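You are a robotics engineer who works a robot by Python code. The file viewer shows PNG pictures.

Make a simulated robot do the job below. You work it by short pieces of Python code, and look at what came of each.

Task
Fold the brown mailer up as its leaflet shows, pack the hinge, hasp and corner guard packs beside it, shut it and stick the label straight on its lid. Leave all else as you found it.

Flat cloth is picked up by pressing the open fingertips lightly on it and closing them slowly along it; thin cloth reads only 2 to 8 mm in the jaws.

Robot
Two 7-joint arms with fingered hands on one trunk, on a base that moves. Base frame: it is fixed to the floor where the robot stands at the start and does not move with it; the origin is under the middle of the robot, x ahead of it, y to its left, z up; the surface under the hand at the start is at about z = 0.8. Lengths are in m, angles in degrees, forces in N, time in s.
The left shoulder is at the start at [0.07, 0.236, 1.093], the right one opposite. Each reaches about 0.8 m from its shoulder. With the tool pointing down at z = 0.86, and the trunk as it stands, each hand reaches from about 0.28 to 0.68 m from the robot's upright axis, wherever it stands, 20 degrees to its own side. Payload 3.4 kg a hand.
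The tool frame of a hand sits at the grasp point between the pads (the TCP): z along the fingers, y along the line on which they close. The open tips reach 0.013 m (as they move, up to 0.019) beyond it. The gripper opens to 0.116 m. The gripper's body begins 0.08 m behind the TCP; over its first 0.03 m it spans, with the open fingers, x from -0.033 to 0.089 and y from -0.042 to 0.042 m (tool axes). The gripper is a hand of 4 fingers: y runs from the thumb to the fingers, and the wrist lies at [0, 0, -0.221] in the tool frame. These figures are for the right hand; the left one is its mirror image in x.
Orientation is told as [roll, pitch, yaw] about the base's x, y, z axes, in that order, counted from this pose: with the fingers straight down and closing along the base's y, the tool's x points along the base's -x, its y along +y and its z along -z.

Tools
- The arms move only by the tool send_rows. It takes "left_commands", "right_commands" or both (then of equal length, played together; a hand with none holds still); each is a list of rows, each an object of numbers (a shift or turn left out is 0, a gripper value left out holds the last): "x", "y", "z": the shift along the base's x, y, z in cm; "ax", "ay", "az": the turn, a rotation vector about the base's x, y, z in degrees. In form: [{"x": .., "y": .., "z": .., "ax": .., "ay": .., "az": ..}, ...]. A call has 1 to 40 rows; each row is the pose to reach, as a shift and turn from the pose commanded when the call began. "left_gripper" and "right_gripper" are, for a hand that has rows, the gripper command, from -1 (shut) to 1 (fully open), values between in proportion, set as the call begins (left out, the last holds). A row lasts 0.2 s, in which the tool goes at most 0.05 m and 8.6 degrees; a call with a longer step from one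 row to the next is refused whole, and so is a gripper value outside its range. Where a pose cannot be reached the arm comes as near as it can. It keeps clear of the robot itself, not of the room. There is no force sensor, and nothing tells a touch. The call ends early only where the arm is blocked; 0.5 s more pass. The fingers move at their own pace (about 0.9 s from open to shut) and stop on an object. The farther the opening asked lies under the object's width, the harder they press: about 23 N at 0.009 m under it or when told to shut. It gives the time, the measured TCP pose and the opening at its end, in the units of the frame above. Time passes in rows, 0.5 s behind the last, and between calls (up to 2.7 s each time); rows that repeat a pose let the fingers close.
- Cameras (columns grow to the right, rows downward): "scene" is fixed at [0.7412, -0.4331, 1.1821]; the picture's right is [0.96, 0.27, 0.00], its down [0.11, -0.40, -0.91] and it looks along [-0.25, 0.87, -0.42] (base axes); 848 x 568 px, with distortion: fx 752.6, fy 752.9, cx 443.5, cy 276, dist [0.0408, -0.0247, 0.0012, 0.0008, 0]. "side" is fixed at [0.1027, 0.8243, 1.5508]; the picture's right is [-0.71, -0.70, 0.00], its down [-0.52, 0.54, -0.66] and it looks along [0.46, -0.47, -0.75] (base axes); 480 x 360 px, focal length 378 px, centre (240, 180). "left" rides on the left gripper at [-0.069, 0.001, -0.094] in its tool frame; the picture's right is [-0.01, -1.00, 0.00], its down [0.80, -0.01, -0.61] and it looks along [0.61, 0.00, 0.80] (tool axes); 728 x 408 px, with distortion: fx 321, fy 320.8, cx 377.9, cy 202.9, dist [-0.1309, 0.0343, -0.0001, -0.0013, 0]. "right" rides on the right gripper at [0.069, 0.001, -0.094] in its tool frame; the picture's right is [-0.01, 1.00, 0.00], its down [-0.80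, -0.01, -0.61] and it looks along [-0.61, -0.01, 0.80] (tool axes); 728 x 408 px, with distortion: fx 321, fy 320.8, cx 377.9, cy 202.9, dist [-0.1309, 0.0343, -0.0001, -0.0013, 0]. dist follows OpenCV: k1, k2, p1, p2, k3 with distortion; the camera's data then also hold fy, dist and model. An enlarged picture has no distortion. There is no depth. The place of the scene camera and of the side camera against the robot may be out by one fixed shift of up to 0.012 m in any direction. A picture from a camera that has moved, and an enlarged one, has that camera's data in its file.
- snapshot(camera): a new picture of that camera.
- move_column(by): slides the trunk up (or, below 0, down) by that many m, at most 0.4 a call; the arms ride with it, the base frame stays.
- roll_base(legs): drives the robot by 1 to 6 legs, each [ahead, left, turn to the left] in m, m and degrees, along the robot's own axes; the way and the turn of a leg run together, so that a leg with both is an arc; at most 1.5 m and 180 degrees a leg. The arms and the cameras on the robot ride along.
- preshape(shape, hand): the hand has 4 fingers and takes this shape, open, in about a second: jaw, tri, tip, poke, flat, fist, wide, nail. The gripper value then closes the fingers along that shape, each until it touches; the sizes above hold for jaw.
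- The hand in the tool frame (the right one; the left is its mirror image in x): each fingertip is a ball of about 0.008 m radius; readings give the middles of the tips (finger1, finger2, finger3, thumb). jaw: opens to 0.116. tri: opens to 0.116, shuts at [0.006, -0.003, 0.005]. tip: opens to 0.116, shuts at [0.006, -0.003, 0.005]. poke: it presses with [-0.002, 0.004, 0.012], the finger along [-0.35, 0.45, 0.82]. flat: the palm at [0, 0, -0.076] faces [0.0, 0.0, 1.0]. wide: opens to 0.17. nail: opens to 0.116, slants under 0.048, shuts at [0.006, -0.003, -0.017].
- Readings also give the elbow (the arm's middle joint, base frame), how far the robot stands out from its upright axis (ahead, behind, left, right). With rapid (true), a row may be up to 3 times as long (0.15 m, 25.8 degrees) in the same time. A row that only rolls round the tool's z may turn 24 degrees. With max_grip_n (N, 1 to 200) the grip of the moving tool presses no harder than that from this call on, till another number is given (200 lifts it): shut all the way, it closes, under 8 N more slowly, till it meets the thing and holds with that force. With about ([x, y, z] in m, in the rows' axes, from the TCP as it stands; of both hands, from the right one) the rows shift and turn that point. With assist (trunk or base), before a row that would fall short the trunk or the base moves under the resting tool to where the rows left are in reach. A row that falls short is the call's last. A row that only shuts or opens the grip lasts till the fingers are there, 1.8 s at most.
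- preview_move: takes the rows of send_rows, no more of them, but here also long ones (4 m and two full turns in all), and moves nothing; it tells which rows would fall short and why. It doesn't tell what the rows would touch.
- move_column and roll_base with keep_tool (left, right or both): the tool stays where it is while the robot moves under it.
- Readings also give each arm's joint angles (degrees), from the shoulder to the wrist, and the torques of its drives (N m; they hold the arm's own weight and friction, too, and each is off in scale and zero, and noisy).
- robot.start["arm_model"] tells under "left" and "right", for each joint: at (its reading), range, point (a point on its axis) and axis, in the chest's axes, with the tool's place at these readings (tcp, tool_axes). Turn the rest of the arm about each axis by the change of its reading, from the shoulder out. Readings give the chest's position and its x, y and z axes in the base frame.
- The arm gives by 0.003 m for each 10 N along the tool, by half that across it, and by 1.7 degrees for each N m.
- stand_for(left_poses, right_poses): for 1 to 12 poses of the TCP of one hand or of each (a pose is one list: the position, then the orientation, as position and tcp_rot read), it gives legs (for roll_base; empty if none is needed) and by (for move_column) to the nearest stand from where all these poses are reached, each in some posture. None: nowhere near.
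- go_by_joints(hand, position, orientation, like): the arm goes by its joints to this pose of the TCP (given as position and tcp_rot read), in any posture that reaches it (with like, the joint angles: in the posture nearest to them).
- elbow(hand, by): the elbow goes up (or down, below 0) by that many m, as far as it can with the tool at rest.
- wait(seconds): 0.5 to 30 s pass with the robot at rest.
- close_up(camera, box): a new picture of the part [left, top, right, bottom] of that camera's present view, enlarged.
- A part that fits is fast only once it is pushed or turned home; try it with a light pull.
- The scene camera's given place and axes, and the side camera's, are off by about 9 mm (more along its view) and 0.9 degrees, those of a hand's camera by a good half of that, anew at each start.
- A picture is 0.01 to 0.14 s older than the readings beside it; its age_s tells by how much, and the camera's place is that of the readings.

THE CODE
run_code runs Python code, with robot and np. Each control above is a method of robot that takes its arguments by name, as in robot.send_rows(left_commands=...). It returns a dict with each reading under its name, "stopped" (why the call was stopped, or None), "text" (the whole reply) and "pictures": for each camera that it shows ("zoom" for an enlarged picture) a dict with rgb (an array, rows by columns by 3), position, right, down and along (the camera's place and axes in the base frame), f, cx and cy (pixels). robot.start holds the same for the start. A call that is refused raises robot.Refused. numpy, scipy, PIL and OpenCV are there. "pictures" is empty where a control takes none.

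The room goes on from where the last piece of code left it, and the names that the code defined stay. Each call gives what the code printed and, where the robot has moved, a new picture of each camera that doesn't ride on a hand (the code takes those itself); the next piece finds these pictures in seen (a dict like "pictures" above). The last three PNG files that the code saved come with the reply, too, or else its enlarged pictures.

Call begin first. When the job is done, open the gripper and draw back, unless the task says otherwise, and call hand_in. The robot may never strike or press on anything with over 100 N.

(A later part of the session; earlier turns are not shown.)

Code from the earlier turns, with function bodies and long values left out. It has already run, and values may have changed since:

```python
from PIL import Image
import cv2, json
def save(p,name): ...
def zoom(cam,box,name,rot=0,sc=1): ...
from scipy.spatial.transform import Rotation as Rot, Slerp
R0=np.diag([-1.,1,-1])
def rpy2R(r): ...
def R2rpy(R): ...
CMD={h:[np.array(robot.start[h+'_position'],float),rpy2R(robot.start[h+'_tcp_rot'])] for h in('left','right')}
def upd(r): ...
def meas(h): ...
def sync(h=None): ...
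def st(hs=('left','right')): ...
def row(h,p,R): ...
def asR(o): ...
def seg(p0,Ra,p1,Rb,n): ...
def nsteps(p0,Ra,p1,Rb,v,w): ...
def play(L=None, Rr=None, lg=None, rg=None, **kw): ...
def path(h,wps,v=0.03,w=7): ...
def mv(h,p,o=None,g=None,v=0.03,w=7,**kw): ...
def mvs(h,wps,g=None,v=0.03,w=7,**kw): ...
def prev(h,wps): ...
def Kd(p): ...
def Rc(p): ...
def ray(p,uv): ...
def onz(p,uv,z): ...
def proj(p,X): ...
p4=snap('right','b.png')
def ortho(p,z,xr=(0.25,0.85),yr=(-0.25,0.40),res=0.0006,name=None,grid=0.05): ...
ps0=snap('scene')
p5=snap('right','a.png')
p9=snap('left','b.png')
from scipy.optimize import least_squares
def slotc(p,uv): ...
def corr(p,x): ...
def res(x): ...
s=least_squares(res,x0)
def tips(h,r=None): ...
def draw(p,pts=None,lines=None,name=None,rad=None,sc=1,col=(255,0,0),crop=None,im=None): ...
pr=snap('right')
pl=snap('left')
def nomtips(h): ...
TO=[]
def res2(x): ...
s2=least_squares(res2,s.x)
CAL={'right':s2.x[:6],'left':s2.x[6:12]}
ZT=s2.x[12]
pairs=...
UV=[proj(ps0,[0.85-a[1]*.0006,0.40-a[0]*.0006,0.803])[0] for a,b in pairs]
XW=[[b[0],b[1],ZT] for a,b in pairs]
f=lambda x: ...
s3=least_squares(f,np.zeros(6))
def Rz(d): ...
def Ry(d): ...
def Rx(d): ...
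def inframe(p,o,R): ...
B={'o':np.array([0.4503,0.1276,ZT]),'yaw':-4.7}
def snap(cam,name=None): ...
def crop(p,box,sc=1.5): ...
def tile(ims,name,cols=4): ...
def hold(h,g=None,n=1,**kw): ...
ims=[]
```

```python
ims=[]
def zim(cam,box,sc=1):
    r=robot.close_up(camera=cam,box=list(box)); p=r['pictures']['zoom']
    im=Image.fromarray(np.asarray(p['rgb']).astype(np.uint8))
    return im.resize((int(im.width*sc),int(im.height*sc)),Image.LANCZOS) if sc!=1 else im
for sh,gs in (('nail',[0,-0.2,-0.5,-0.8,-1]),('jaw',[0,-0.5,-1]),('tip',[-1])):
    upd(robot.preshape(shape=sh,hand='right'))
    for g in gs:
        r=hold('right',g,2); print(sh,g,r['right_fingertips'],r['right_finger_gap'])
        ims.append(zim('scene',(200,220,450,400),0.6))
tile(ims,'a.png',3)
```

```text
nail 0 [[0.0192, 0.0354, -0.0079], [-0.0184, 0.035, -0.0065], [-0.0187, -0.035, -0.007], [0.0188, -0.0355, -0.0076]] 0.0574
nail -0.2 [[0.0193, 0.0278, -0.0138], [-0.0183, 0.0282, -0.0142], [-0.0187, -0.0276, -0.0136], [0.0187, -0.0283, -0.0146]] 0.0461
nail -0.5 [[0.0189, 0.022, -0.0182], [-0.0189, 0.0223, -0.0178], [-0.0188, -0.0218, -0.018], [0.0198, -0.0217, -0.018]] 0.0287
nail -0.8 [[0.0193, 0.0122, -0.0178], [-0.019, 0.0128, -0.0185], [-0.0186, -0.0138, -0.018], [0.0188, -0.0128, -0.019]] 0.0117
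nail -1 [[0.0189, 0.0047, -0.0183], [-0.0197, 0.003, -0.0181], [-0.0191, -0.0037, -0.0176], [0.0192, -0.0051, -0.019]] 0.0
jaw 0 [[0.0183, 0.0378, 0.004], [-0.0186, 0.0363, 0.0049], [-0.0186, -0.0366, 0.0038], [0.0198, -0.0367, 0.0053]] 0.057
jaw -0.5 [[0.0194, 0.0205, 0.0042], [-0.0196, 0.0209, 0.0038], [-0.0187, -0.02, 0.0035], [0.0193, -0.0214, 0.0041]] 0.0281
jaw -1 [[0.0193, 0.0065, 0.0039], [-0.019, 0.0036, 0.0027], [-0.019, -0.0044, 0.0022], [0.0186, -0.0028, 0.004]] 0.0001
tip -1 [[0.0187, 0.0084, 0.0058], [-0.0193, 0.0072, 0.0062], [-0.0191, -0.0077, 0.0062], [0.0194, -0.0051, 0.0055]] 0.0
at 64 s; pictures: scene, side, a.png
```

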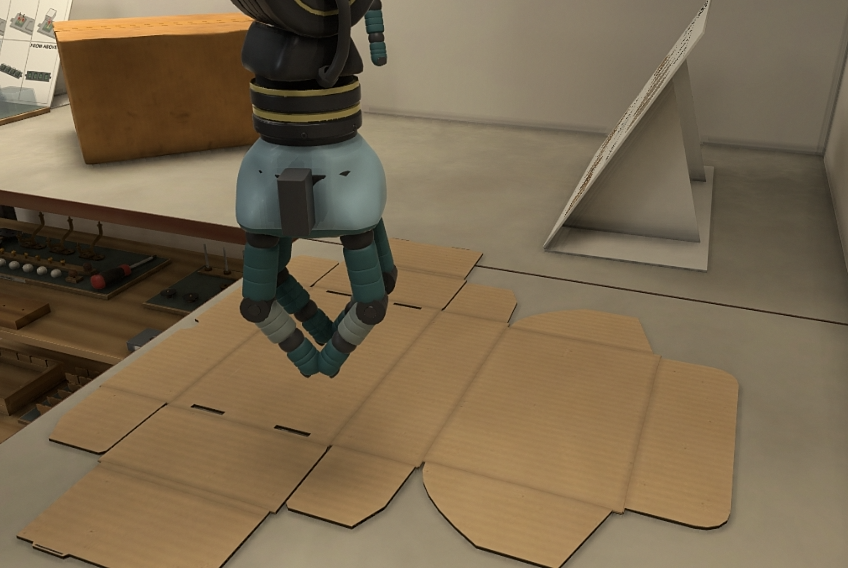

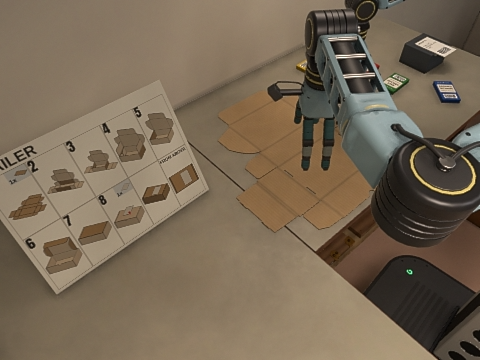

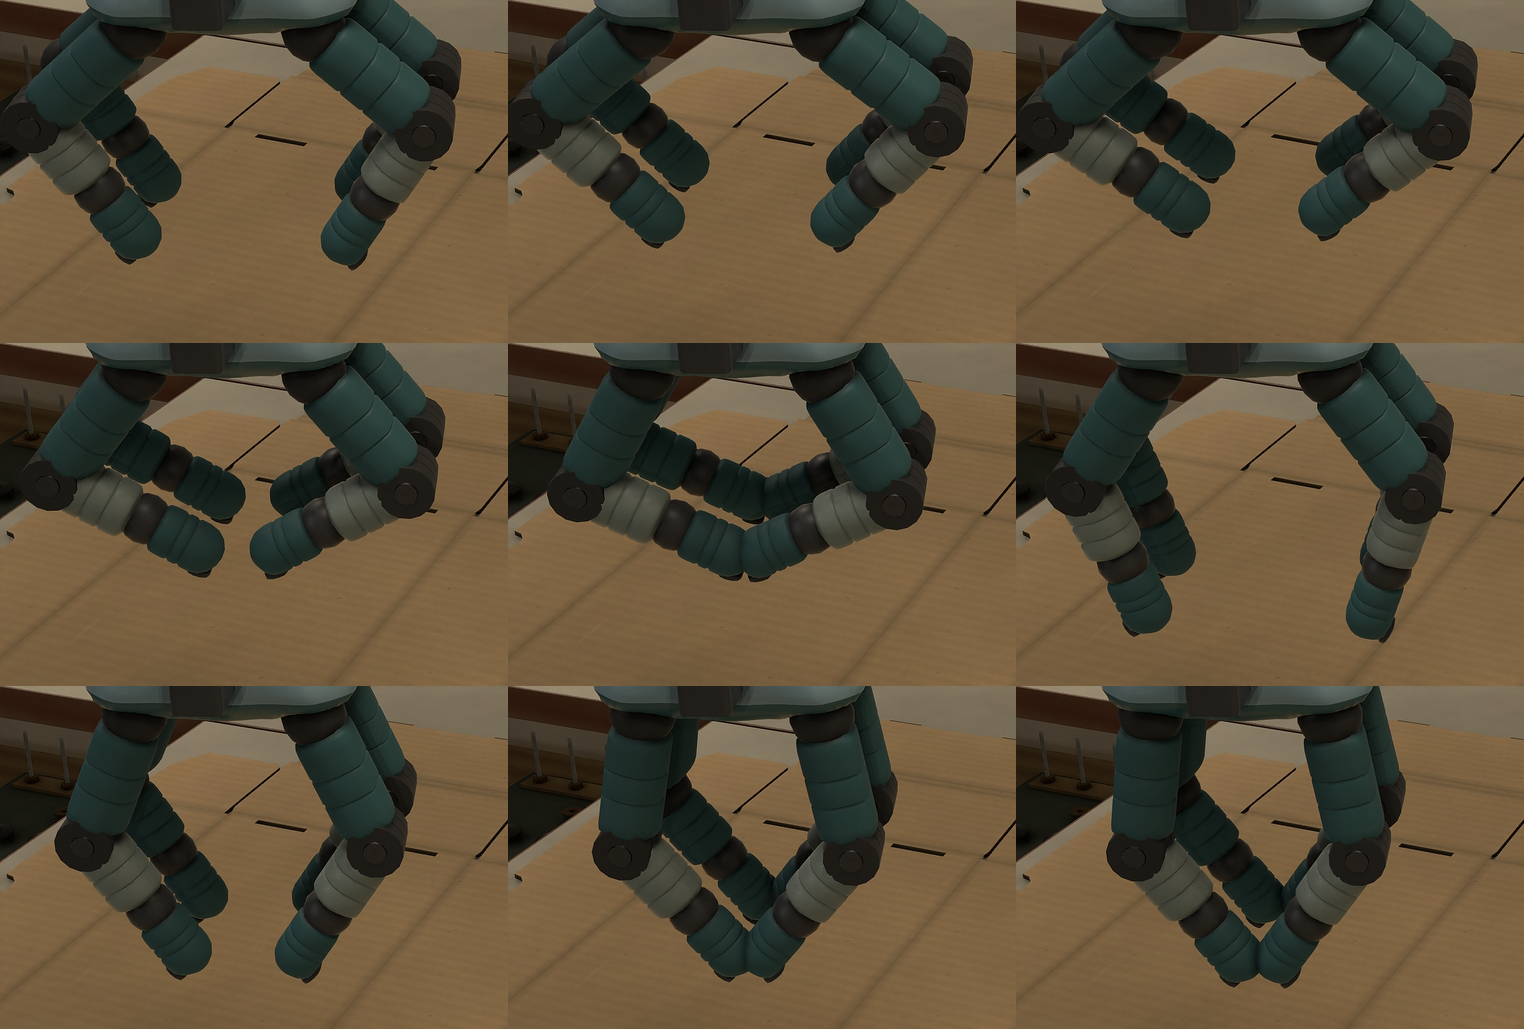

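```python
upd(robot.preshape(shape='jaw',hand='right'))
mv('right',[0.42,-0.22,1.0],[0,0,0])
zim('scene',(0,490,140,568),1.3).save('a.png'); zim('scene',(600,440,760,550),1.3).save('b.png'); zim('scene',(250,410,450,540),1.3).save('c.png')
```

```text
at 68 s; pictures: scene, side, a.png, b.png, c.png
```

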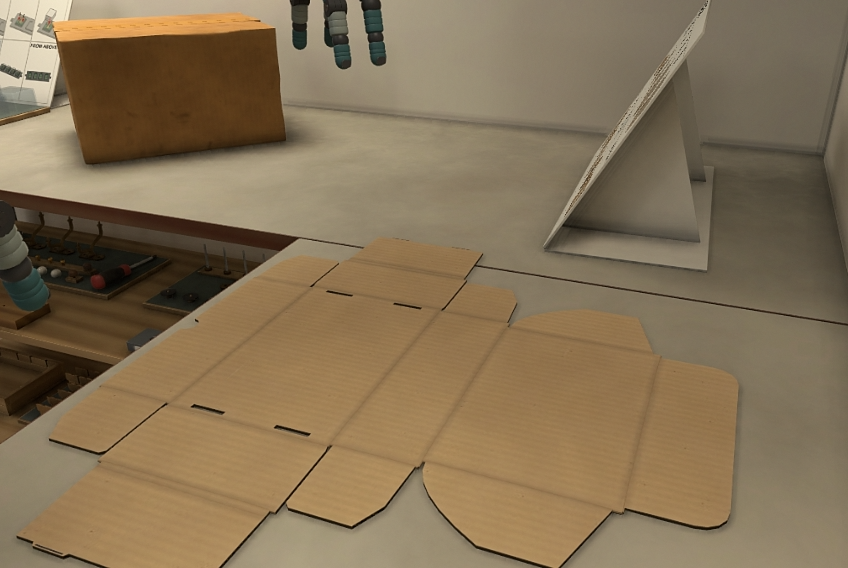

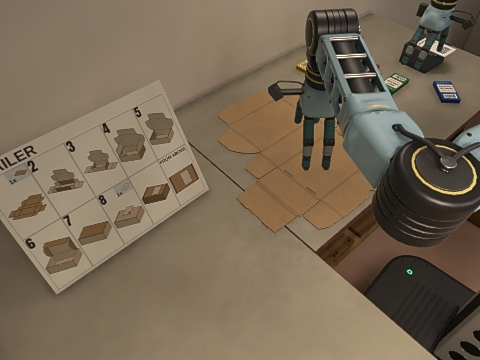

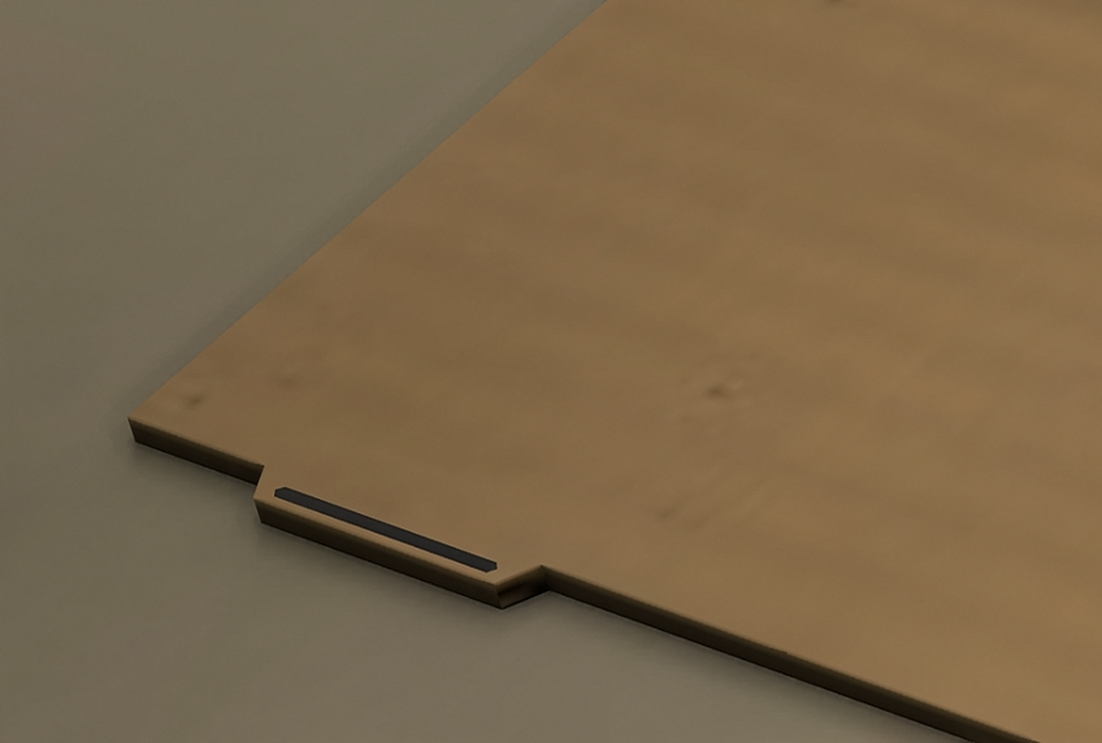

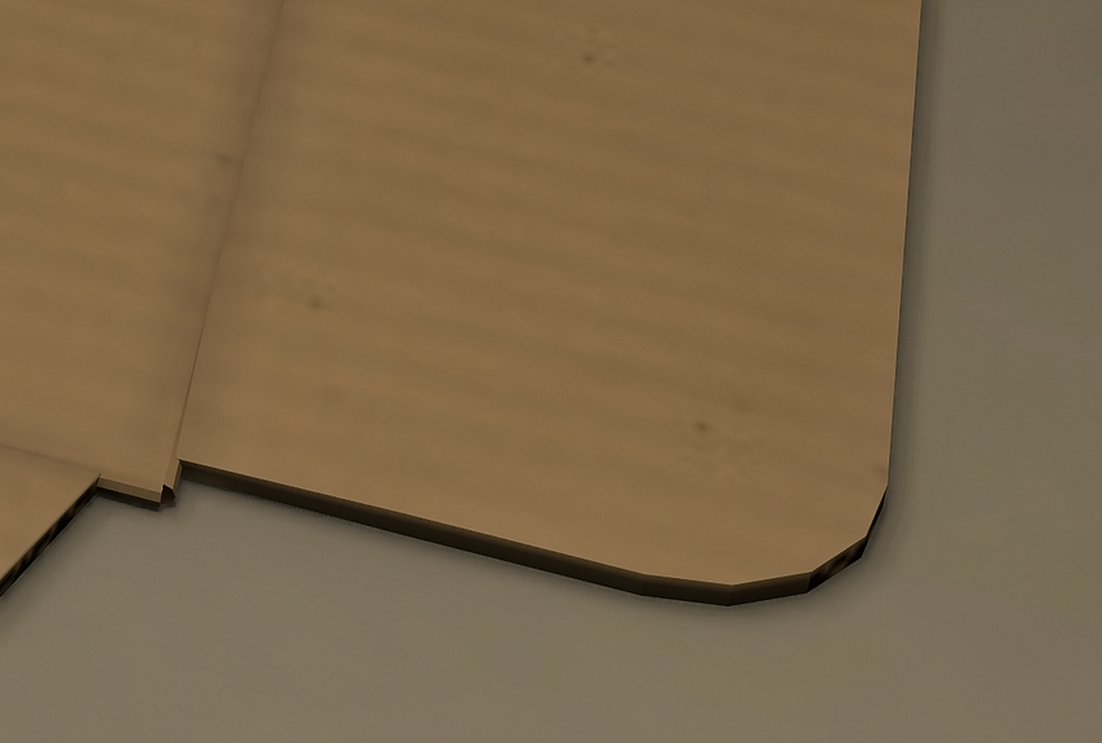

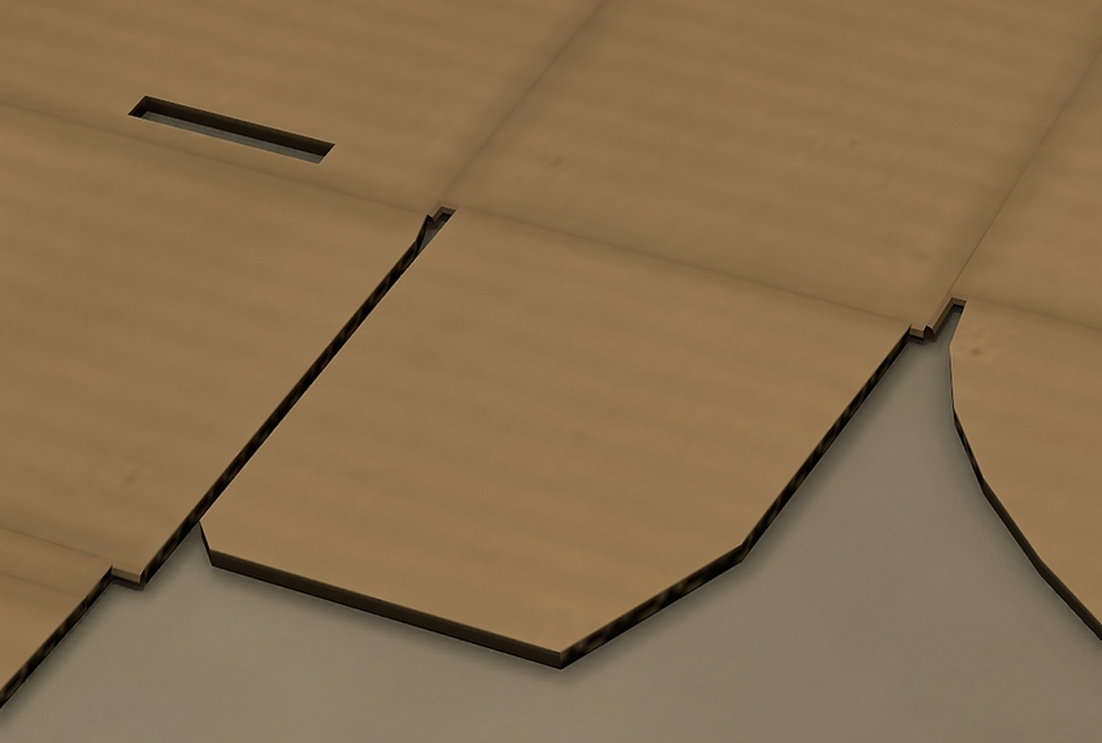

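```python
def mir(P): return [(u,-v) for u,v in P]
ear_b=[(0.081,0.118),(0.081,0.188),(0.086,0.192),(0.135,0.192),(0.147,0.165),(0.150,0.118)]
ear_f=[(-u,v) for u,v in ear_b]
dust=[(0.156,0.111),(0.157,0.122),(0.165,0.139),(0.184,0.157),(0.219,0.177),(0.273,0.177),(0.296,0.111)]
outer=[(-0.0785,0.121),(-0.0785,0.197),(0.0785,0.197),(0.0785,0.121)]
strip=[(-0.0745,0.197),(-0.0745,0.204),(0.0745,0.204),(0.0745,0.197)]
inner=[(-0.0745,0.204),(-0.0715,0.277),(-0.056,0.277),(-0.053,0.281),(-0.028,0.281),(-0.025,0.277),(0.025,0.277),(0.028,0.281),(0.053,0.281),(0.056,0.277),(0.0715,0.277),(0.0745,0.204)]
PAN={'base':(None,None,None,[(-0.077,-0.121),(-0.077,0.121),(0.077,0.121),(0.077,-0.121)]),
'F':('base',(-0.077,0),(0,1,0),[(-0.077,-0.118),(-0.153,-0.118),(-0.153,-0.01),(-0.143,0),(-0.153,0.01),(-0.153,0.118),(-0.077,0.118)]),
'K':('base',(0.077,0),(0,-1,0),[(0.077,-0.118),(0.1525,-0.118),(0.1525,0.118),(0.077,0.118)]),
'lid':('K',(0.1525,0),(0,-1,0),[(0.1525,-0.111),(0.302,-0.111),(0.302,0.111),(0.1525,0.111)]),
'T':('lid',(0.302,0),(0,-1,0),[(0.302,-0.106),(0.352,-0.106),(0.366,-0.100),(0.372,-0.086),(0.372,0.086),(0.366,0.100),(0.352,0.106),(0.302,0.106)])}
for sd,sg in (('L',1),('R',-1)):
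    m=(lambda P:P) if sg>0 else mir
    PAN['eF'+sd]=('F',(0,sg*.118),(sg,0,0),m(ear_f)); PAN['eK'+sd]=('K',(0,sg*.118),(sg,0,0),m(ear_b))
    PAN['d'+sd]=('lid',(0,sg*.111),(sg,0,0),m(dust))
    PAN['o'+sd]=('base',(0,sg*.121),(sg,0,0),m(outer)); PAN['s'+sd]=('o'+sd,(0,sg*.197),(sg,0,0),m(strip)); PAN['i'+sd]=('s'+sd,(0,sg*.204),(sg,0,0),m(inner))
A={k:0. for k in PAN if k!='base'}
def BR(B_=None):
    B_=B_ or B; return Rz(B_['yaw'])@Ry(B_.get('pitch',0))@Rx(B_.get('roll',0))
def W(u,v,z=0.): return B['o']+Rz(B['yaw'])@np.array([u,v,z])
def toB(p): return (np.array(p)-B['o'])@Rz(B['yaw'])
def pT(k,A_=None,B_=None):
    A_=A_ or A; B_=B_ or B
    if k=='base': return BR(B_),np.array(B_['o'])
    par,h,ax,_=PAN[k]; R,t=pT(par,A_,B_); h=np.array([h[0],h[1],-0.001]); Q=Rot.from_rotvec(np.array(ax)*np.radians(A_[k])).as_matrix()
    return R@Q,t+R@(h-Q@h)
def PP(k,u,v,z=0.,A_=None,B_=None):
    R,t=pT(k,A_,B_); return t+R@np.array([u,v,z])
def outl(A_=None,B_=None,keys=None):
    out=[]
    for k in keys or PAN:
        P=[PP(k,u,v,0,A_,B_) for u,v in PAN[k][3]]; out.append(P+[P[0]])
    if not keys or 'base' in keys:
      for su in(1,-1):
        for sv in(1,-1): out.append([PP('base',su*.025,sv*.115,0,A_,B_),PP('base',su*.057,sv*.115,0,A_,B_)])
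    return out
def ov(cam,name,sc=1.5,p=None,crop=None,keys=None):
    p=p or snap(cam); draw(p,lines=outl(keys=keys),name=name,sc=sc,col=(0,255,255),crop=crop); return p
def O_(yaw=0,pitch=0,roll=0):  # tool orientation in the box frame: yaw first, then tilts about box axes
    return Rz(B['yaw'])@Ry(pitch)@Rx(roll)@Rz(yaw)@R0
mv('left',W(0.03,0.03,0.06),O_(0),g=0.4)
for z in (0.03,0.022,0.018,0.016,0.014,0.012,0.010,0.008):
    r=mv('left',W(0.03,0.03,z),v=0.01); print(z,np.round(toB(r['left_position']),4),r['left_joint torques'],np.round(tips('left')[:,2],4))
ov('scene','a.png')
```

```text
0.03 [0.0276 0.0305 0.0319] [11.75, 1.09, 5.74, 1.94, -0.11, -0.09, 0.02] [0.8279 0.8274 0.8275 0.8273]
0.022 [0.0272 0.0303 0.0232] [11.79, 1.38, 5.73, 2.05, -0.09, -0.13, 0.02] [0.8192 0.8187 0.8188 0.8186]
0.018 [0.0267 0.0306 0.0201] [11.51, 0.18, 5.89, 1.47, -0.08, -0.12, 0.03] [0.8161 0.8156 0.8157 0.8155]
0.016 [0.0278 0.0303 0.0189] [11.71, 0.3, 5.53, 1.42, -0.09, -0.1, -0.04] [0.8149 0.8144 0.8145 0.8143]
0.014 [0.0279 0.0301 0.0162] [11.66, 0.27, 5.52, 1.47, -0.06, -0.15, -0.04] [0.8122 0.8117 0.8118 0.8116]
0.012 [0.0292 0.0293 0.0146] [10.98, 1.43, 5.01, 1.73, -0.07, 0.06, 0.04] [0.8106 0.8101 0.8102 0.81  ]
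0.01 [0.0291 0.0294 0.0145] [8.33, 0.84, 3.02, 0.58, 0.02, 0.02, -0.01] [0.8105 0.81   0.8101 0.8097]
0.008 [0.0291 0.0293 0.0145] [7.28, 0.77, 2.62, 0.34, -0.12, -0.19, -0.02] [0.8105 0.81   0.8101 0.8097]
at 76 s; pictures: scene, side, a.png
```

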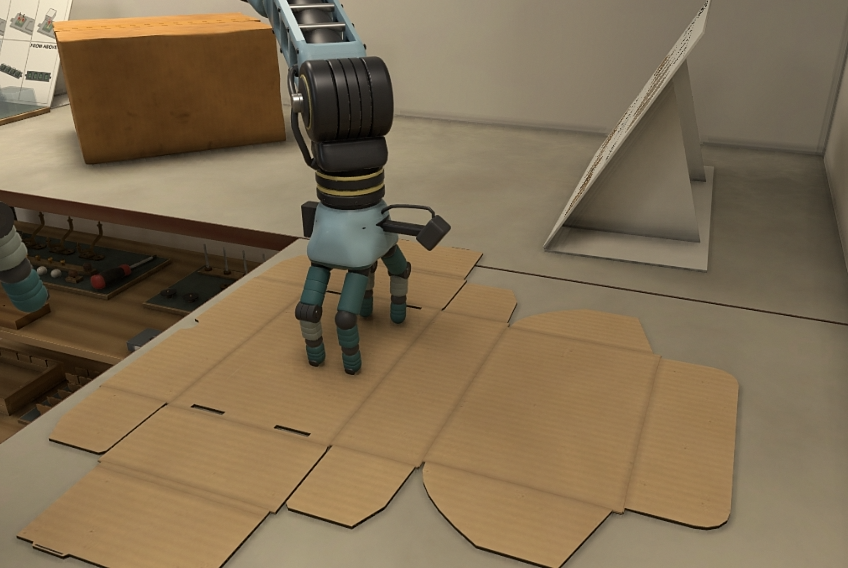

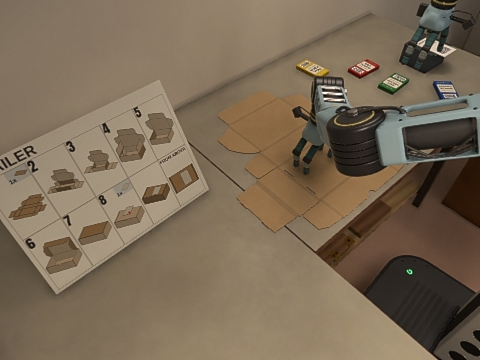

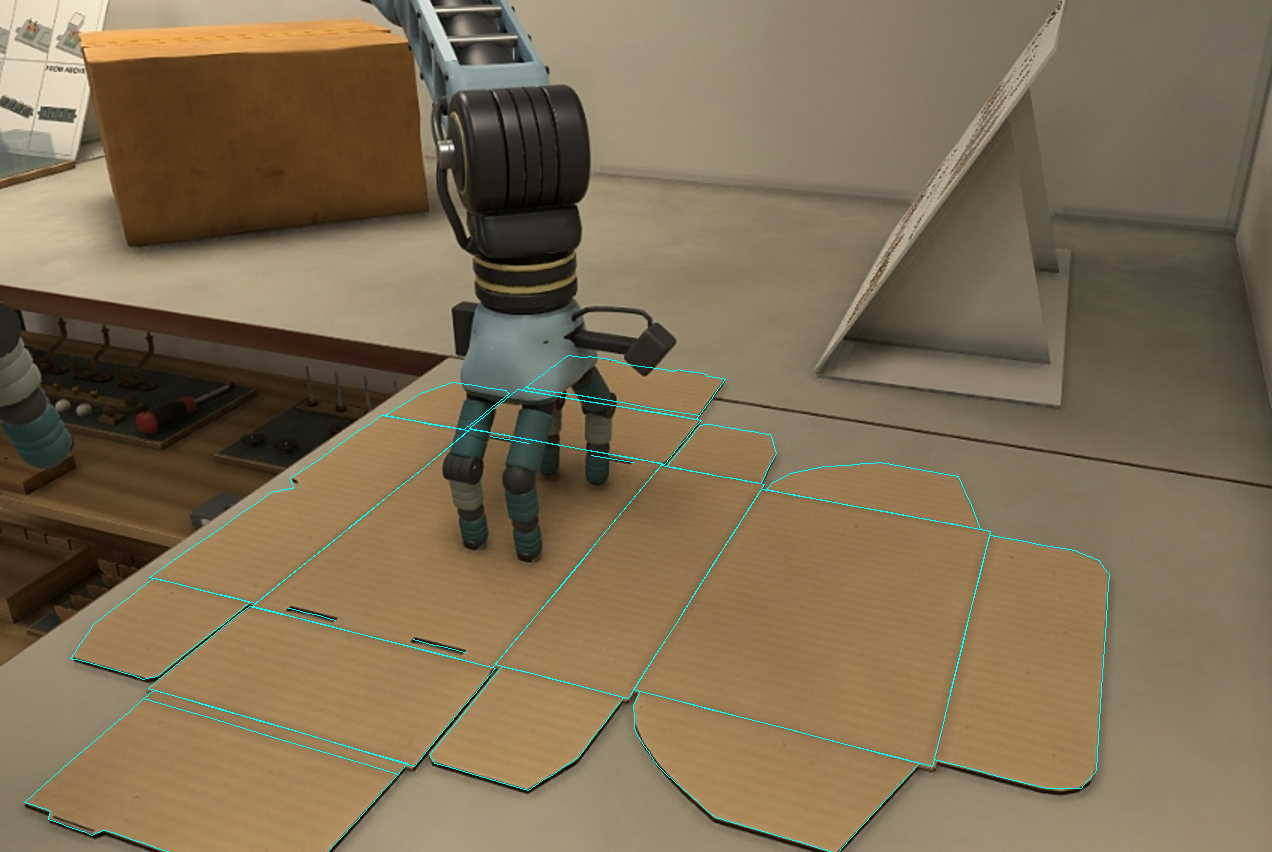

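```python
B['o'][2]=0.802
def at(X,R,pt): return np.array(X)-R@np.array(pt)
def tB(h): return np.round(np.array([toB(t) for t in tips(h)]),4)
upd(robot.preshape(shape='nail',hand='right'))
Rn=O_(0,0,12); ptn=np.array([0,-0.022,-0.018])
mv('right',at(W(0,-0.292,0.04),Rn,ptn),Rn,g=-0.5); st(['right'])
for z in (0.02,0.012,0.009,0.007,0.005,0.003):
    r=mv('right',at(W(0,-0.292,z),Rn,ptn),v=0.01); print(z,tB('right')[2:].ravel(),r['right_joint torques'])
zim('right',(220,60,560,300),1.5).save('a.png'); zim('scene',(0,400,250,568),1.3).save('b.png')
```

```text
right [0.4266, -0.1363, 0.8317] [12.1, 0.1, -4.6] gap 0.0297 err [-1.8  1.9  2.7] q [87.1, 40.9, -123.1, 102.2, 84.8, -45.4, -23.6] elb [0.2927, -0.3962, 1.2179]
0.02 [ 0.0168 -0.2929  0.0209 -0.0211 -0.293   0.0206] [14.01, -0.3, 5.05, 1.38, 0.0, 0.21, 0.06]
0.012 [ 0.0162 -0.2921  0.014  -0.0217 -0.2921  0.0137] [14.06, -0.28, 5.09, 1.02, 0.01, 0.17, 0.01]
0.009 [ 0.0168 -0.2915  0.0099 -0.0211 -0.2916  0.0096] [14.05, -0.17, 4.54, 1.52, -0.05, 0.19, -0.01]
0.007 [ 0.0157 -0.2938  0.0079 -0.0222 -0.2939  0.0076] [13.78, -0.41, 4.53, 1.17, -0.03, 0.2, 0.0]
0.005 [ 0.0163 -0.2931  0.0069 -0.0214 -0.2928  0.0063] [13.14, -0.76, 4.66, 1.13, -0.05, 0.29, -0.05]
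0.003 [ 0.0183 -0.2901  0.0062 -0.0197 -0.2905  0.0059] [11.86, -0.97, 3.88, 0.58, -0.1, 0.49, 0.02]
at 84 s; pictures: scene, side, a.png, b.png
```

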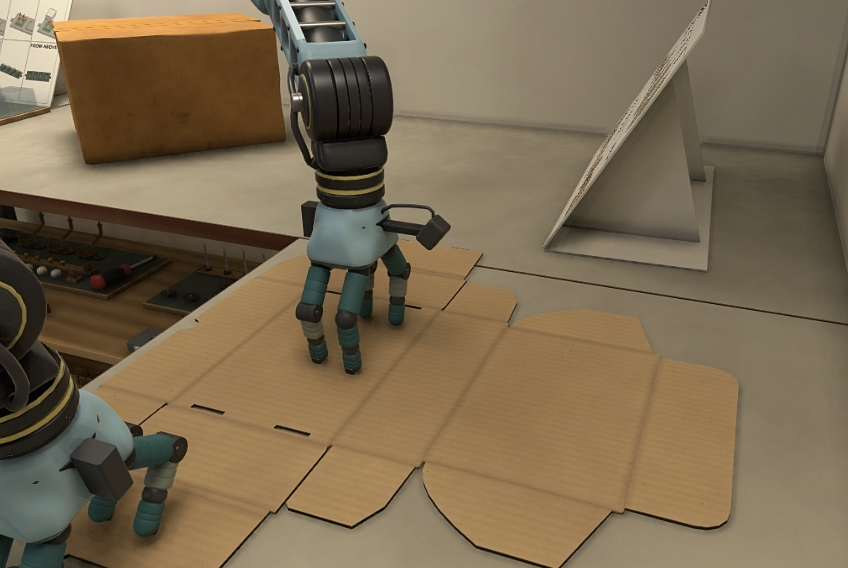

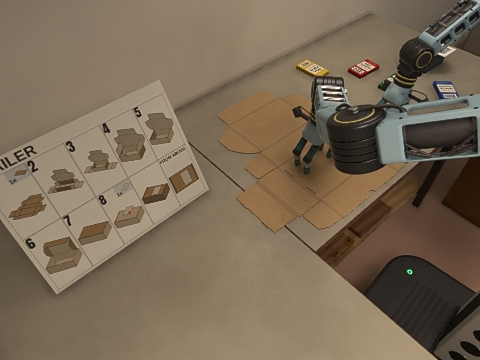

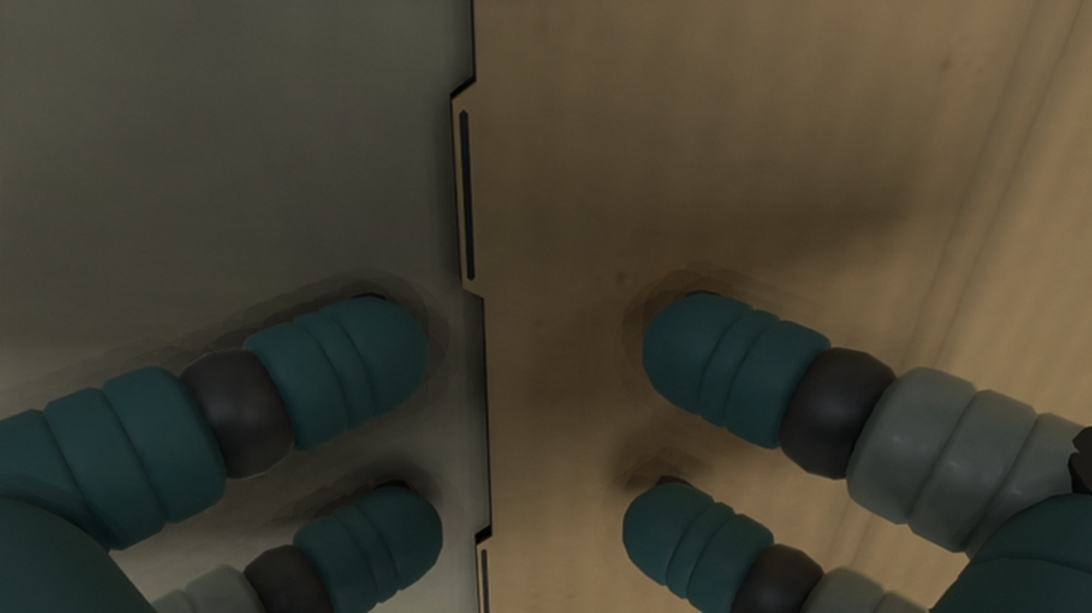

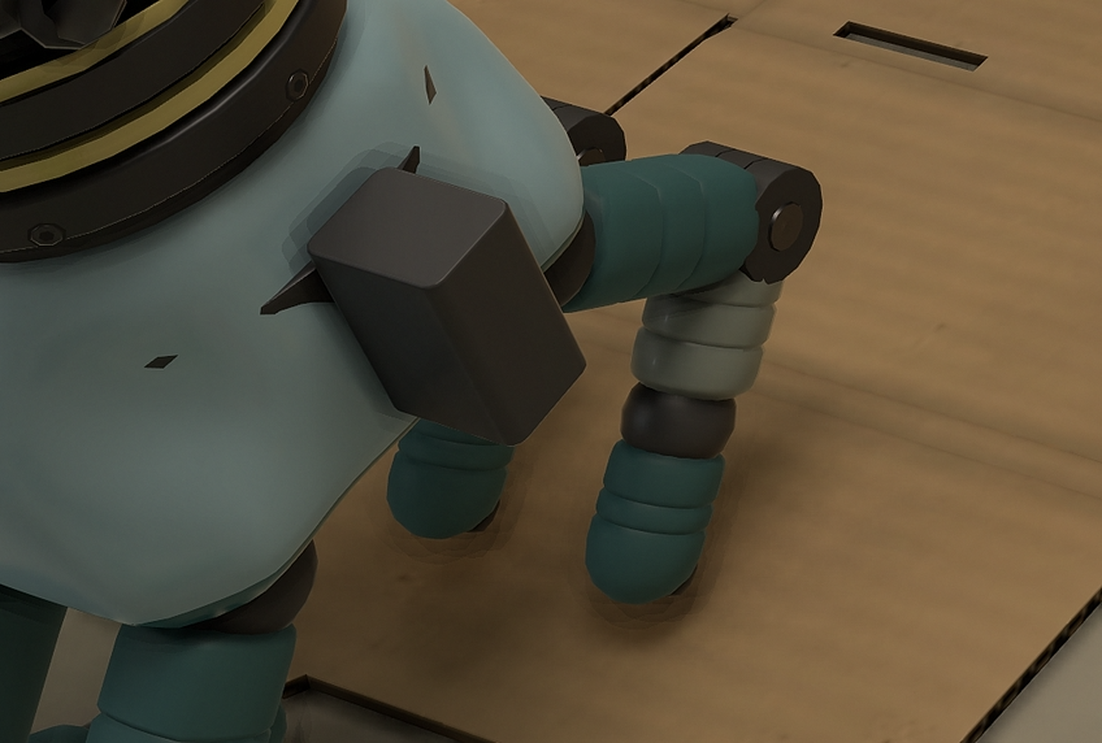

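```python
ims=[]
for v_ in (-0.286,-0.282,-0.279,-0.276,-0.273,-0.270):
    r=mv('right',at(W(0,v_,0.003),Rn,ptn),v=0.003); print(v_,tB('right')[2:].ravel(),r['right_joint torques'],r['right_finger_gap'],np.round(toB(r['left_position']),4))
    ims.append(zim('right',(280,130,480,290),0.7))
tile(ims,'a.png',3)
```

```text
-0.286 [ 0.0177 -0.2867  0.0065 -0.0197 -0.2857  0.0061] [10.4, -1.85, 3.25, 1.6, 0.21, 0.38, -0.03] 0.0289 [0.0278 0.0294 0.0144]
-0.282 [ 0.018  -0.283   0.0064 -0.0202 -0.2837  0.0056] [10.58, -1.96, 3.69, 0.82, 0.05, 0.65, 0.02] 0.03 [0.0278 0.0295 0.0144]
-0.279 [ 0.018  -0.2809  0.0068 -0.0213 -0.2803  0.0053] [10.38, -2.29, 3.42, 2.15, 0.07, 0.6, 0.0] 0.029 [0.0278 0.0294 0.0144]
-0.276 [ 0.0193 -0.2799  0.0077 -0.02   -0.2793  0.0061] [9.94, -4.36, 3.65, 2.98, 0.15, 1.39, 0.06] 0.0299 [0.0278 0.0294 0.0144]
-0.273 [ 0.0183 -0.279   0.0065 -0.0191 -0.2793  0.0057] [10.47, -6.84, 5.56, 3.98, 0.48, 2.61, 0.08] 0.0301 [0.0278 0.0292 0.0144]
-0.27 [ 0.0197 -0.2737  0.0068 -0.0187 -0.2731  0.0066] [11.31, -5.33, 5.93, 2.95, 0.38, 2.47, -0.08] 0.0294 [0.0286 0.03   0.0124]
at 89 s; pictures: scene, side, a.png
```

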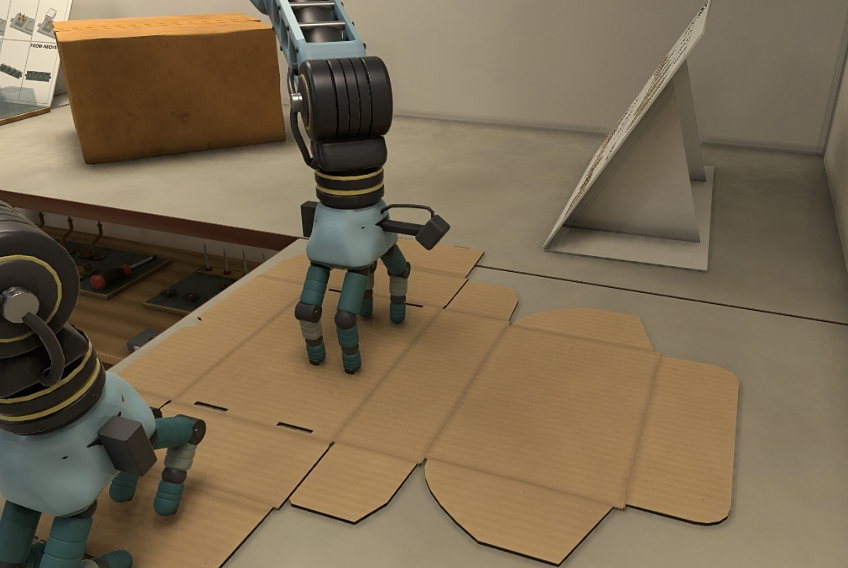

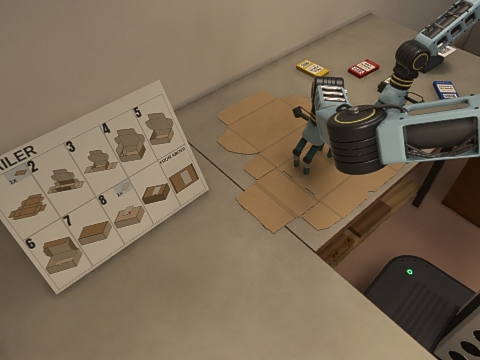

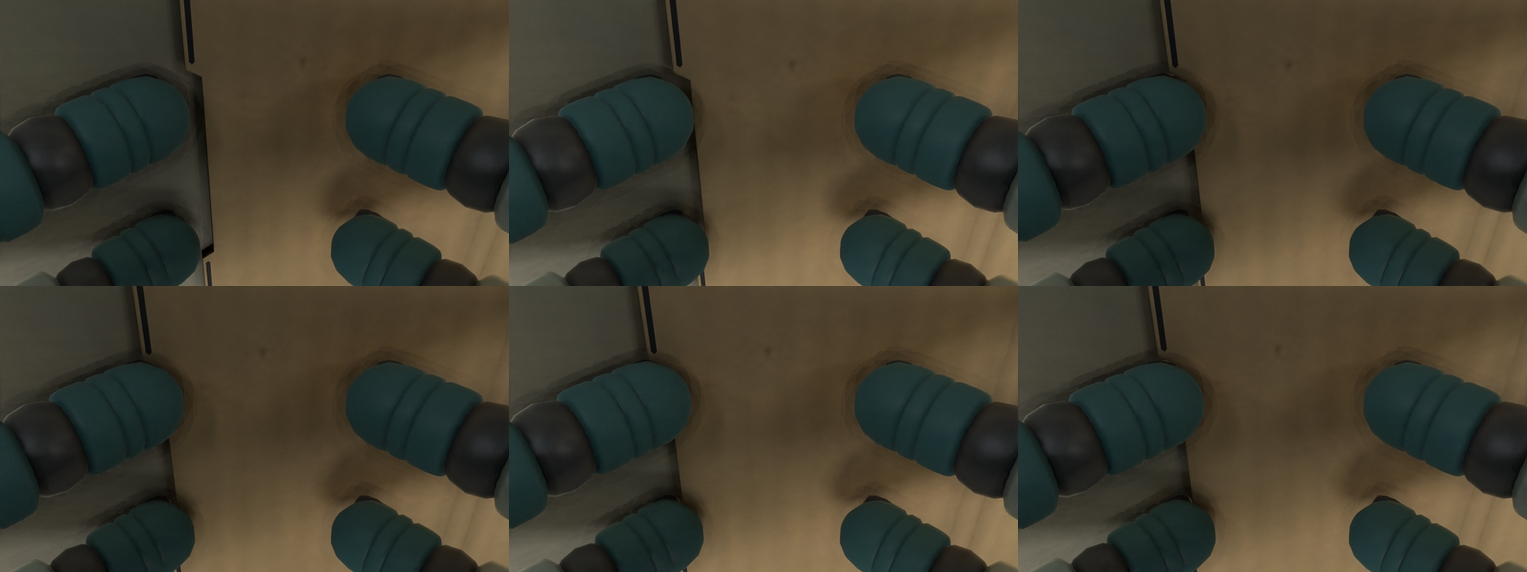

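```python
ims=[]
for v_,z in ((-0.270,0.007),(-0.270,0.011),(-0.269,0.016),(-0.268,0.022)):
    r=mv('right',at(W(0,v_,z),Rn,ptn),v=0.002); print(v_,tB('right')[2:].ravel(),r['right_joint torques'],r['right_finger_gap'],np.round(toB(r['left_position']),4))
    ims.append(zim('right',(250,60,530,290),0.9))
tile(ims,'a.png',2)
```

```text
-0.27 [ 0.0183 -0.2718  0.0073 -0.0201 -0.2711  0.0071] [14.19, -3.75, 6.07, 3.84, 0.42, 2.04, -0.06] 0.0293 [0.0288 0.0302 0.0124]
-0.27 [ 0.0185 -0.2728  0.0117 -0.0199 -0.2722  0.0115] [14.79, -3.82, 7.17, 5.1, 0.46, 1.94, 0.04] 0.0289 [0.0289 0.0303 0.0124]
-0.269 [ 0.0174 -0.2716  0.0179 -0.021  -0.2724  0.0186] [15.32, -4.44, 7.68, 4.52, 0.28, 2.24, 0.01] 0.0294 [0.0289 0.0303 0.0124]
-0.268 [ 0.0178 -0.2696  0.023  -0.0204 -0.2699  0.0235] [16.11, -3.15, 7.82, 3.48, 0.37, 1.99, 0.06] 0.0294 [0.0289 0.0303 0.0124]
at 94 s; pictures: scene, side, a.png
```

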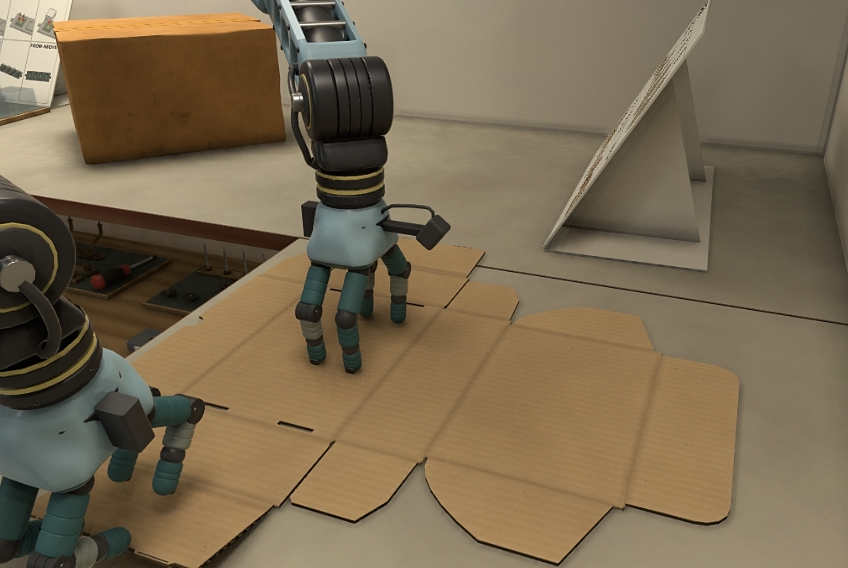

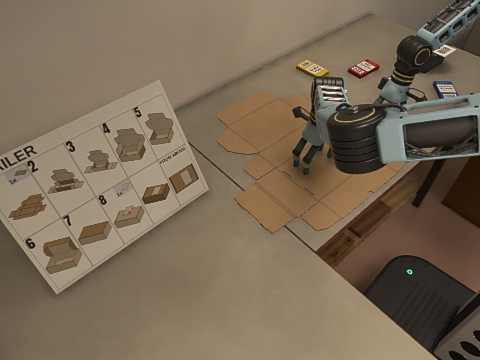

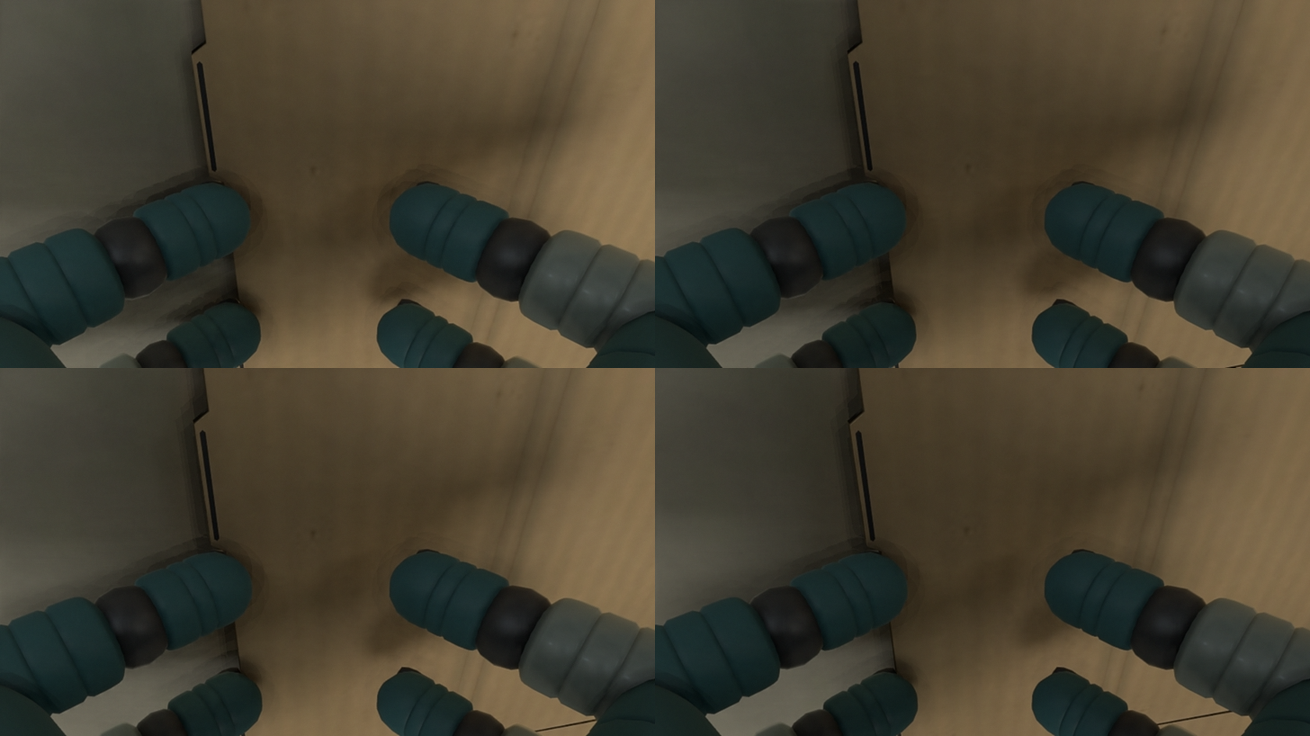

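```python
def fit(obs,params,prior=0.0):
    # obs: list of (pic,panel,(u,v[,z]),(px,py)); params: names among x,y,z,yaw,pitch,roll or angle keys
    def unpack(x):
        A_=dict(A); B_=dict(B); B_['o']=B['o'].copy()
        for n,val in zip(params,x):
            if n in('x','y','z'): B_['o']['xyz'.index(n)]+=val/1000
            elif n in('yaw','pitch','roll'): B_[n]=B.get(n,0)+val
            else: A_[n]=A[n]+val
        return A_,B_
    def f(x):
        A_,B_=unpack(x); r=[]
        for p,k,uv,px in obs:
            r+=list(proj(p,PP(k,uv[0],uv[1],uv[2] if len(uv)>2 else 0,A_,B_))[0]-px)
        return np.r_[r,np.array(x)*max(prior,1e-3)]
    s=least_squares(f,np.zeros(len(params)),diff_step=None,x_scale=1.0); A_,B_=unpack(s.x); A.update(A_); B.update(B_)
    print('fit',{n:round(float(A[n] if n in A else (B['o']['xyz'.index(n)] if n in('x','y','z') else B[n])),4) for n in params},'res',np.round(s.fun[:-len(params)],1))
def edgefit(pics,params,keys=None,rng=6,iters=4,thr=6,verbose=True):
    # snap the model's free edges to colour edges (board vs not board), robustly
    for it in range(iters):
        Cs=[]
        for p in pics:
            im=cv2.GaussianBlur(np.asarray(p['rgb']).astype(np.float32),(0,0),0.7); f=(im[...,0]-im[...,2])
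            for k in keys or PAN:
                P=np.array(PAN[k][3]); n=len(P)
                for i in range(n):
                    a,b=P[i],P[(i+1)%n]; L=np.linalg.norm(b-a)
                    if L<0.012: continue
                    for t in np.linspace(0.15,0.85,max(1,int(L/0.012))):
                        q=a+(b-a)*t; X=PP(k,*q); X2=PP(k,*(q+(b-a)*0.01))
                        if np.dot(X-p['position'],p['along'])<0.03: continue
                        uv,uv2=proj(p,[X,X2]); d=uv2-uv; d/=np.linalg.norm(d)+1e-9; nn=np.array([-d[1],d[0]])
                        if not(rng+2<uv[0]<f.shape[1]-rng-2 and rng+2<uv[1]<f.shape[0]-rng-2): continue
                        if np.dot(proj(p,PP(k,*P.mean(0)))[0]-uv,nn)>0: nn=-nn
                        ss=np.arange(-rng,rng+.01,0.25); pts=(uv+ss[:,None]*nn).astype(np.float32)
                        pr_=cv2.remap(f,pts[None,:,0],pts[None,:,1],cv2.INTER_LINEAR)[0]; g=-(pr_[4:]-pr_[:-4]); j=np.argmax(g)
                        if g[j]>thr and 0<j<len(g)-1: Cs.append((p,k,q,uv+ss[j+2]*nn,nn))
        def unpack(x):
            A_=dict(A); B_=dict(B); B_['o']=B['o'].copy()
            for n,val in zip(params,x):
                if n in('x','y','z'): B_['o']['xyz'.index(n)]+=val/1000
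                elif n in('yaw','pitch','roll'): B_[n]=B.get(n,0)+val
                else: A_[n]=A[n]+val
            return A_,B_
        def fr(x):
            A_,B_=unpack(x); T={k:pT(k,A_,B_) for k in PAN}; r=[]
            for p in pics:
                cs=[c for c in Cs if c[0] is p]
                if not cs: continue
                X=np.array([T[c[1]][1]+T[c[1]][0]@np.r_[c[2],0] for c in cs])
                r+=list(((proj(p,X)-np.array([c[3] for c in cs]))*np.array([c[4] for c in cs])).sum(1))
            return np.r_[r,np.array(x)*0.05]
        s=least_squares(fr,np.zeros(len(params)),loss='cauchy',f_scale=0.8); A_,B_=unpack(s.x); A.update(A_); B.update(B_)
    if verbose: print('edgefit',{n:round(float(A[n] if n in A else (B['o']['xyz'.index(n)] if n in('x','y','z') else B[n])),4) for n in params},len(Cs),'med',np.round(np.median(np.abs(s.fun)),2))
p=snap('scene'); A['iR']=10
edgefit([p],['x','y','yaw'],keys=['lid','T','dL','dR','eKL','eKR','iL','eFL','F'],rng=8)
edgefit([p],['iR'],keys=['iR'],rng=8)
ov('scene','a.png',p=p)
```

```text
edgefit {'x': 0.4504, 'y': 0.131, 'yaw': -4.8667} 127 med 0.7
edgefit {'iR': 12.4765} 9 med 0.49
at 94 s; pictures: a.png
```

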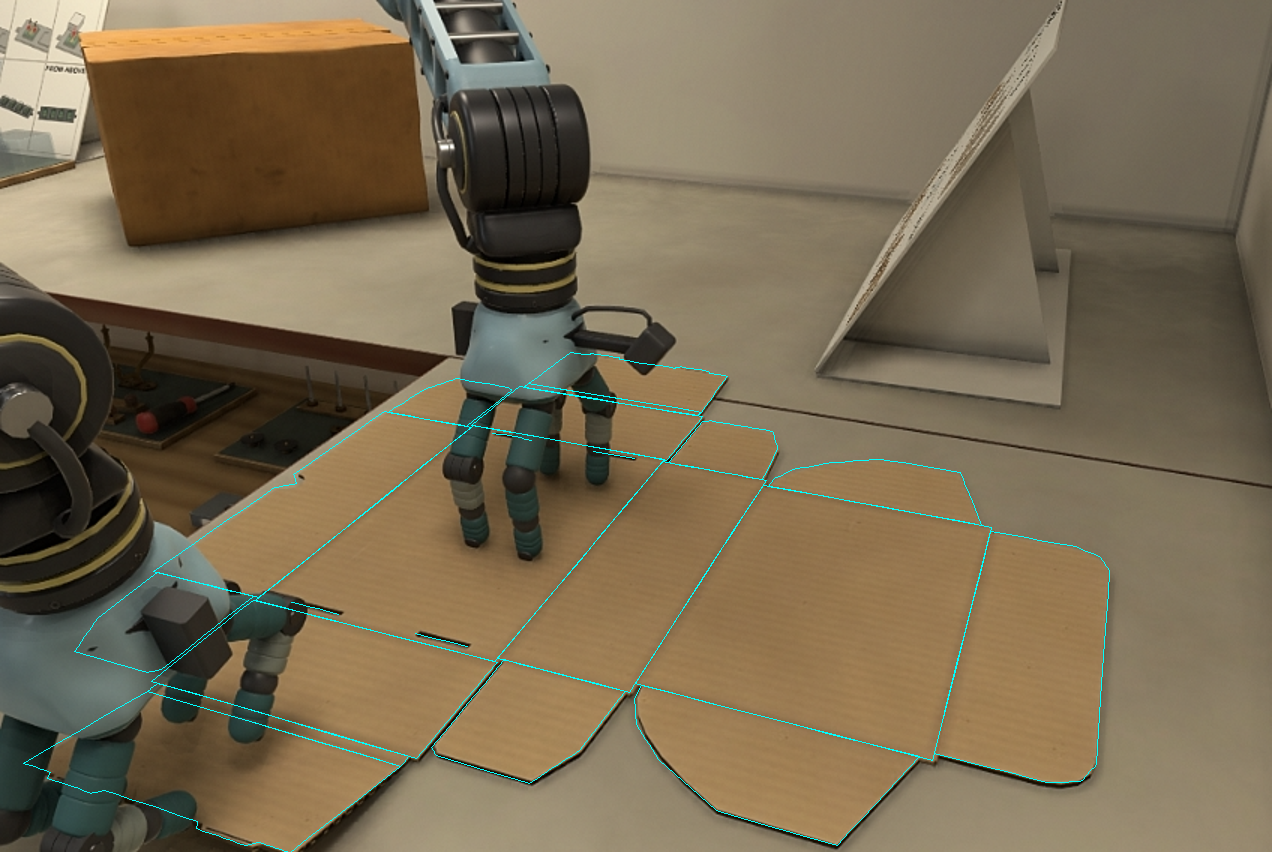

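```python
CAL['scene'][:3]+=Rc(ps0)@np.array([0,0,0.0015])
p=snap('scene'); edgefit([p],['x','y','yaw'],keys=['lid','T','dL','dR','eKL','eKR','iL','eFL','F'],rng=5)
def arc(h,c,axis,deg,step=3,start=None,shift=None,rotfrac=1.0):
    p0,Ra=start or CMD[h]; n=max(1,int(np.ceil(abs(deg)/step))); out=[]
    for t in np.arange(1,n+1)/n:
        Q=Rot.from_rotvec(np.array(axis)*np.radians(deg*t)).as_matrix()
        out.append((c+Q@(p0-c)+(0 if shift is None else np.array(shift)*t),Q@Ra))
    return out
def go(h,P,g=None,**kw): return play(L=P,lg=g,**kw) if h=='left' else play(Rr=P,rg=g,**kw)
def U(): return Rz(B['yaw'])[:,0]
def Vv(): return Rz(B['yaw'])[:,1]
ims=[]
for i in range(2):
    r=go('right',arc('right',W(0,-0.2005,-0.001),U(),-18)); print(tB('right')[2:].ravel(),r['right_joint torques'],r['right_tcp_rot'],r['left_position'])
    ims.append(zim('right',(250,60,530,290),0.9)); ims.append(zim('scene',(0,350,330,568),0.7))
tile(ims,'a.png',2); st()
```

```text
edgefit {'x': 0.4501, 'y': 0.1328, 'yaw': -4.8468} 122 med 0.27
[ 0.0175 -0.2652  0.0449 -0.0205 -0.2649  0.0448] [15.13, -5.28, 6.92, 2.01, 0.05, 2.11, 0.02] [-6.0, 0.0, -5.0] [0.4816, 0.1556, 0.8144]
[ 0.0181 -0.2497  0.0644 -0.0203 -0.2497  0.0638] [13.43, -5.28, 6.8, 0.56, 0.09, 2.5, 0.02] [-24.3, 0.1, -5.1] [0.4816, 0.1556, 0.8144]
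left [0.4816, 0.1556, 0.8144] [-0.3, -0.1, -5.2] gap 0.0798 err [-1.1  0.6  5.9] q [64.8, 34.9, -92.6, 84.3, -109.5, 71.1, -42.0] elb [0.2855, 0.3684, 1.1431]
right [0.429, -0.102, 0.841] [-24.3, 0.1, -5.1] gap 0.0297 err [-2.7 -2.5  4.1] q [87.4, 5.9, -125.4, 80.7, 89.1, -78.4, -8.7] elb [0.344, -0.2417, 1.2153]
at 97 s; pictures: scene, side, a.png
```

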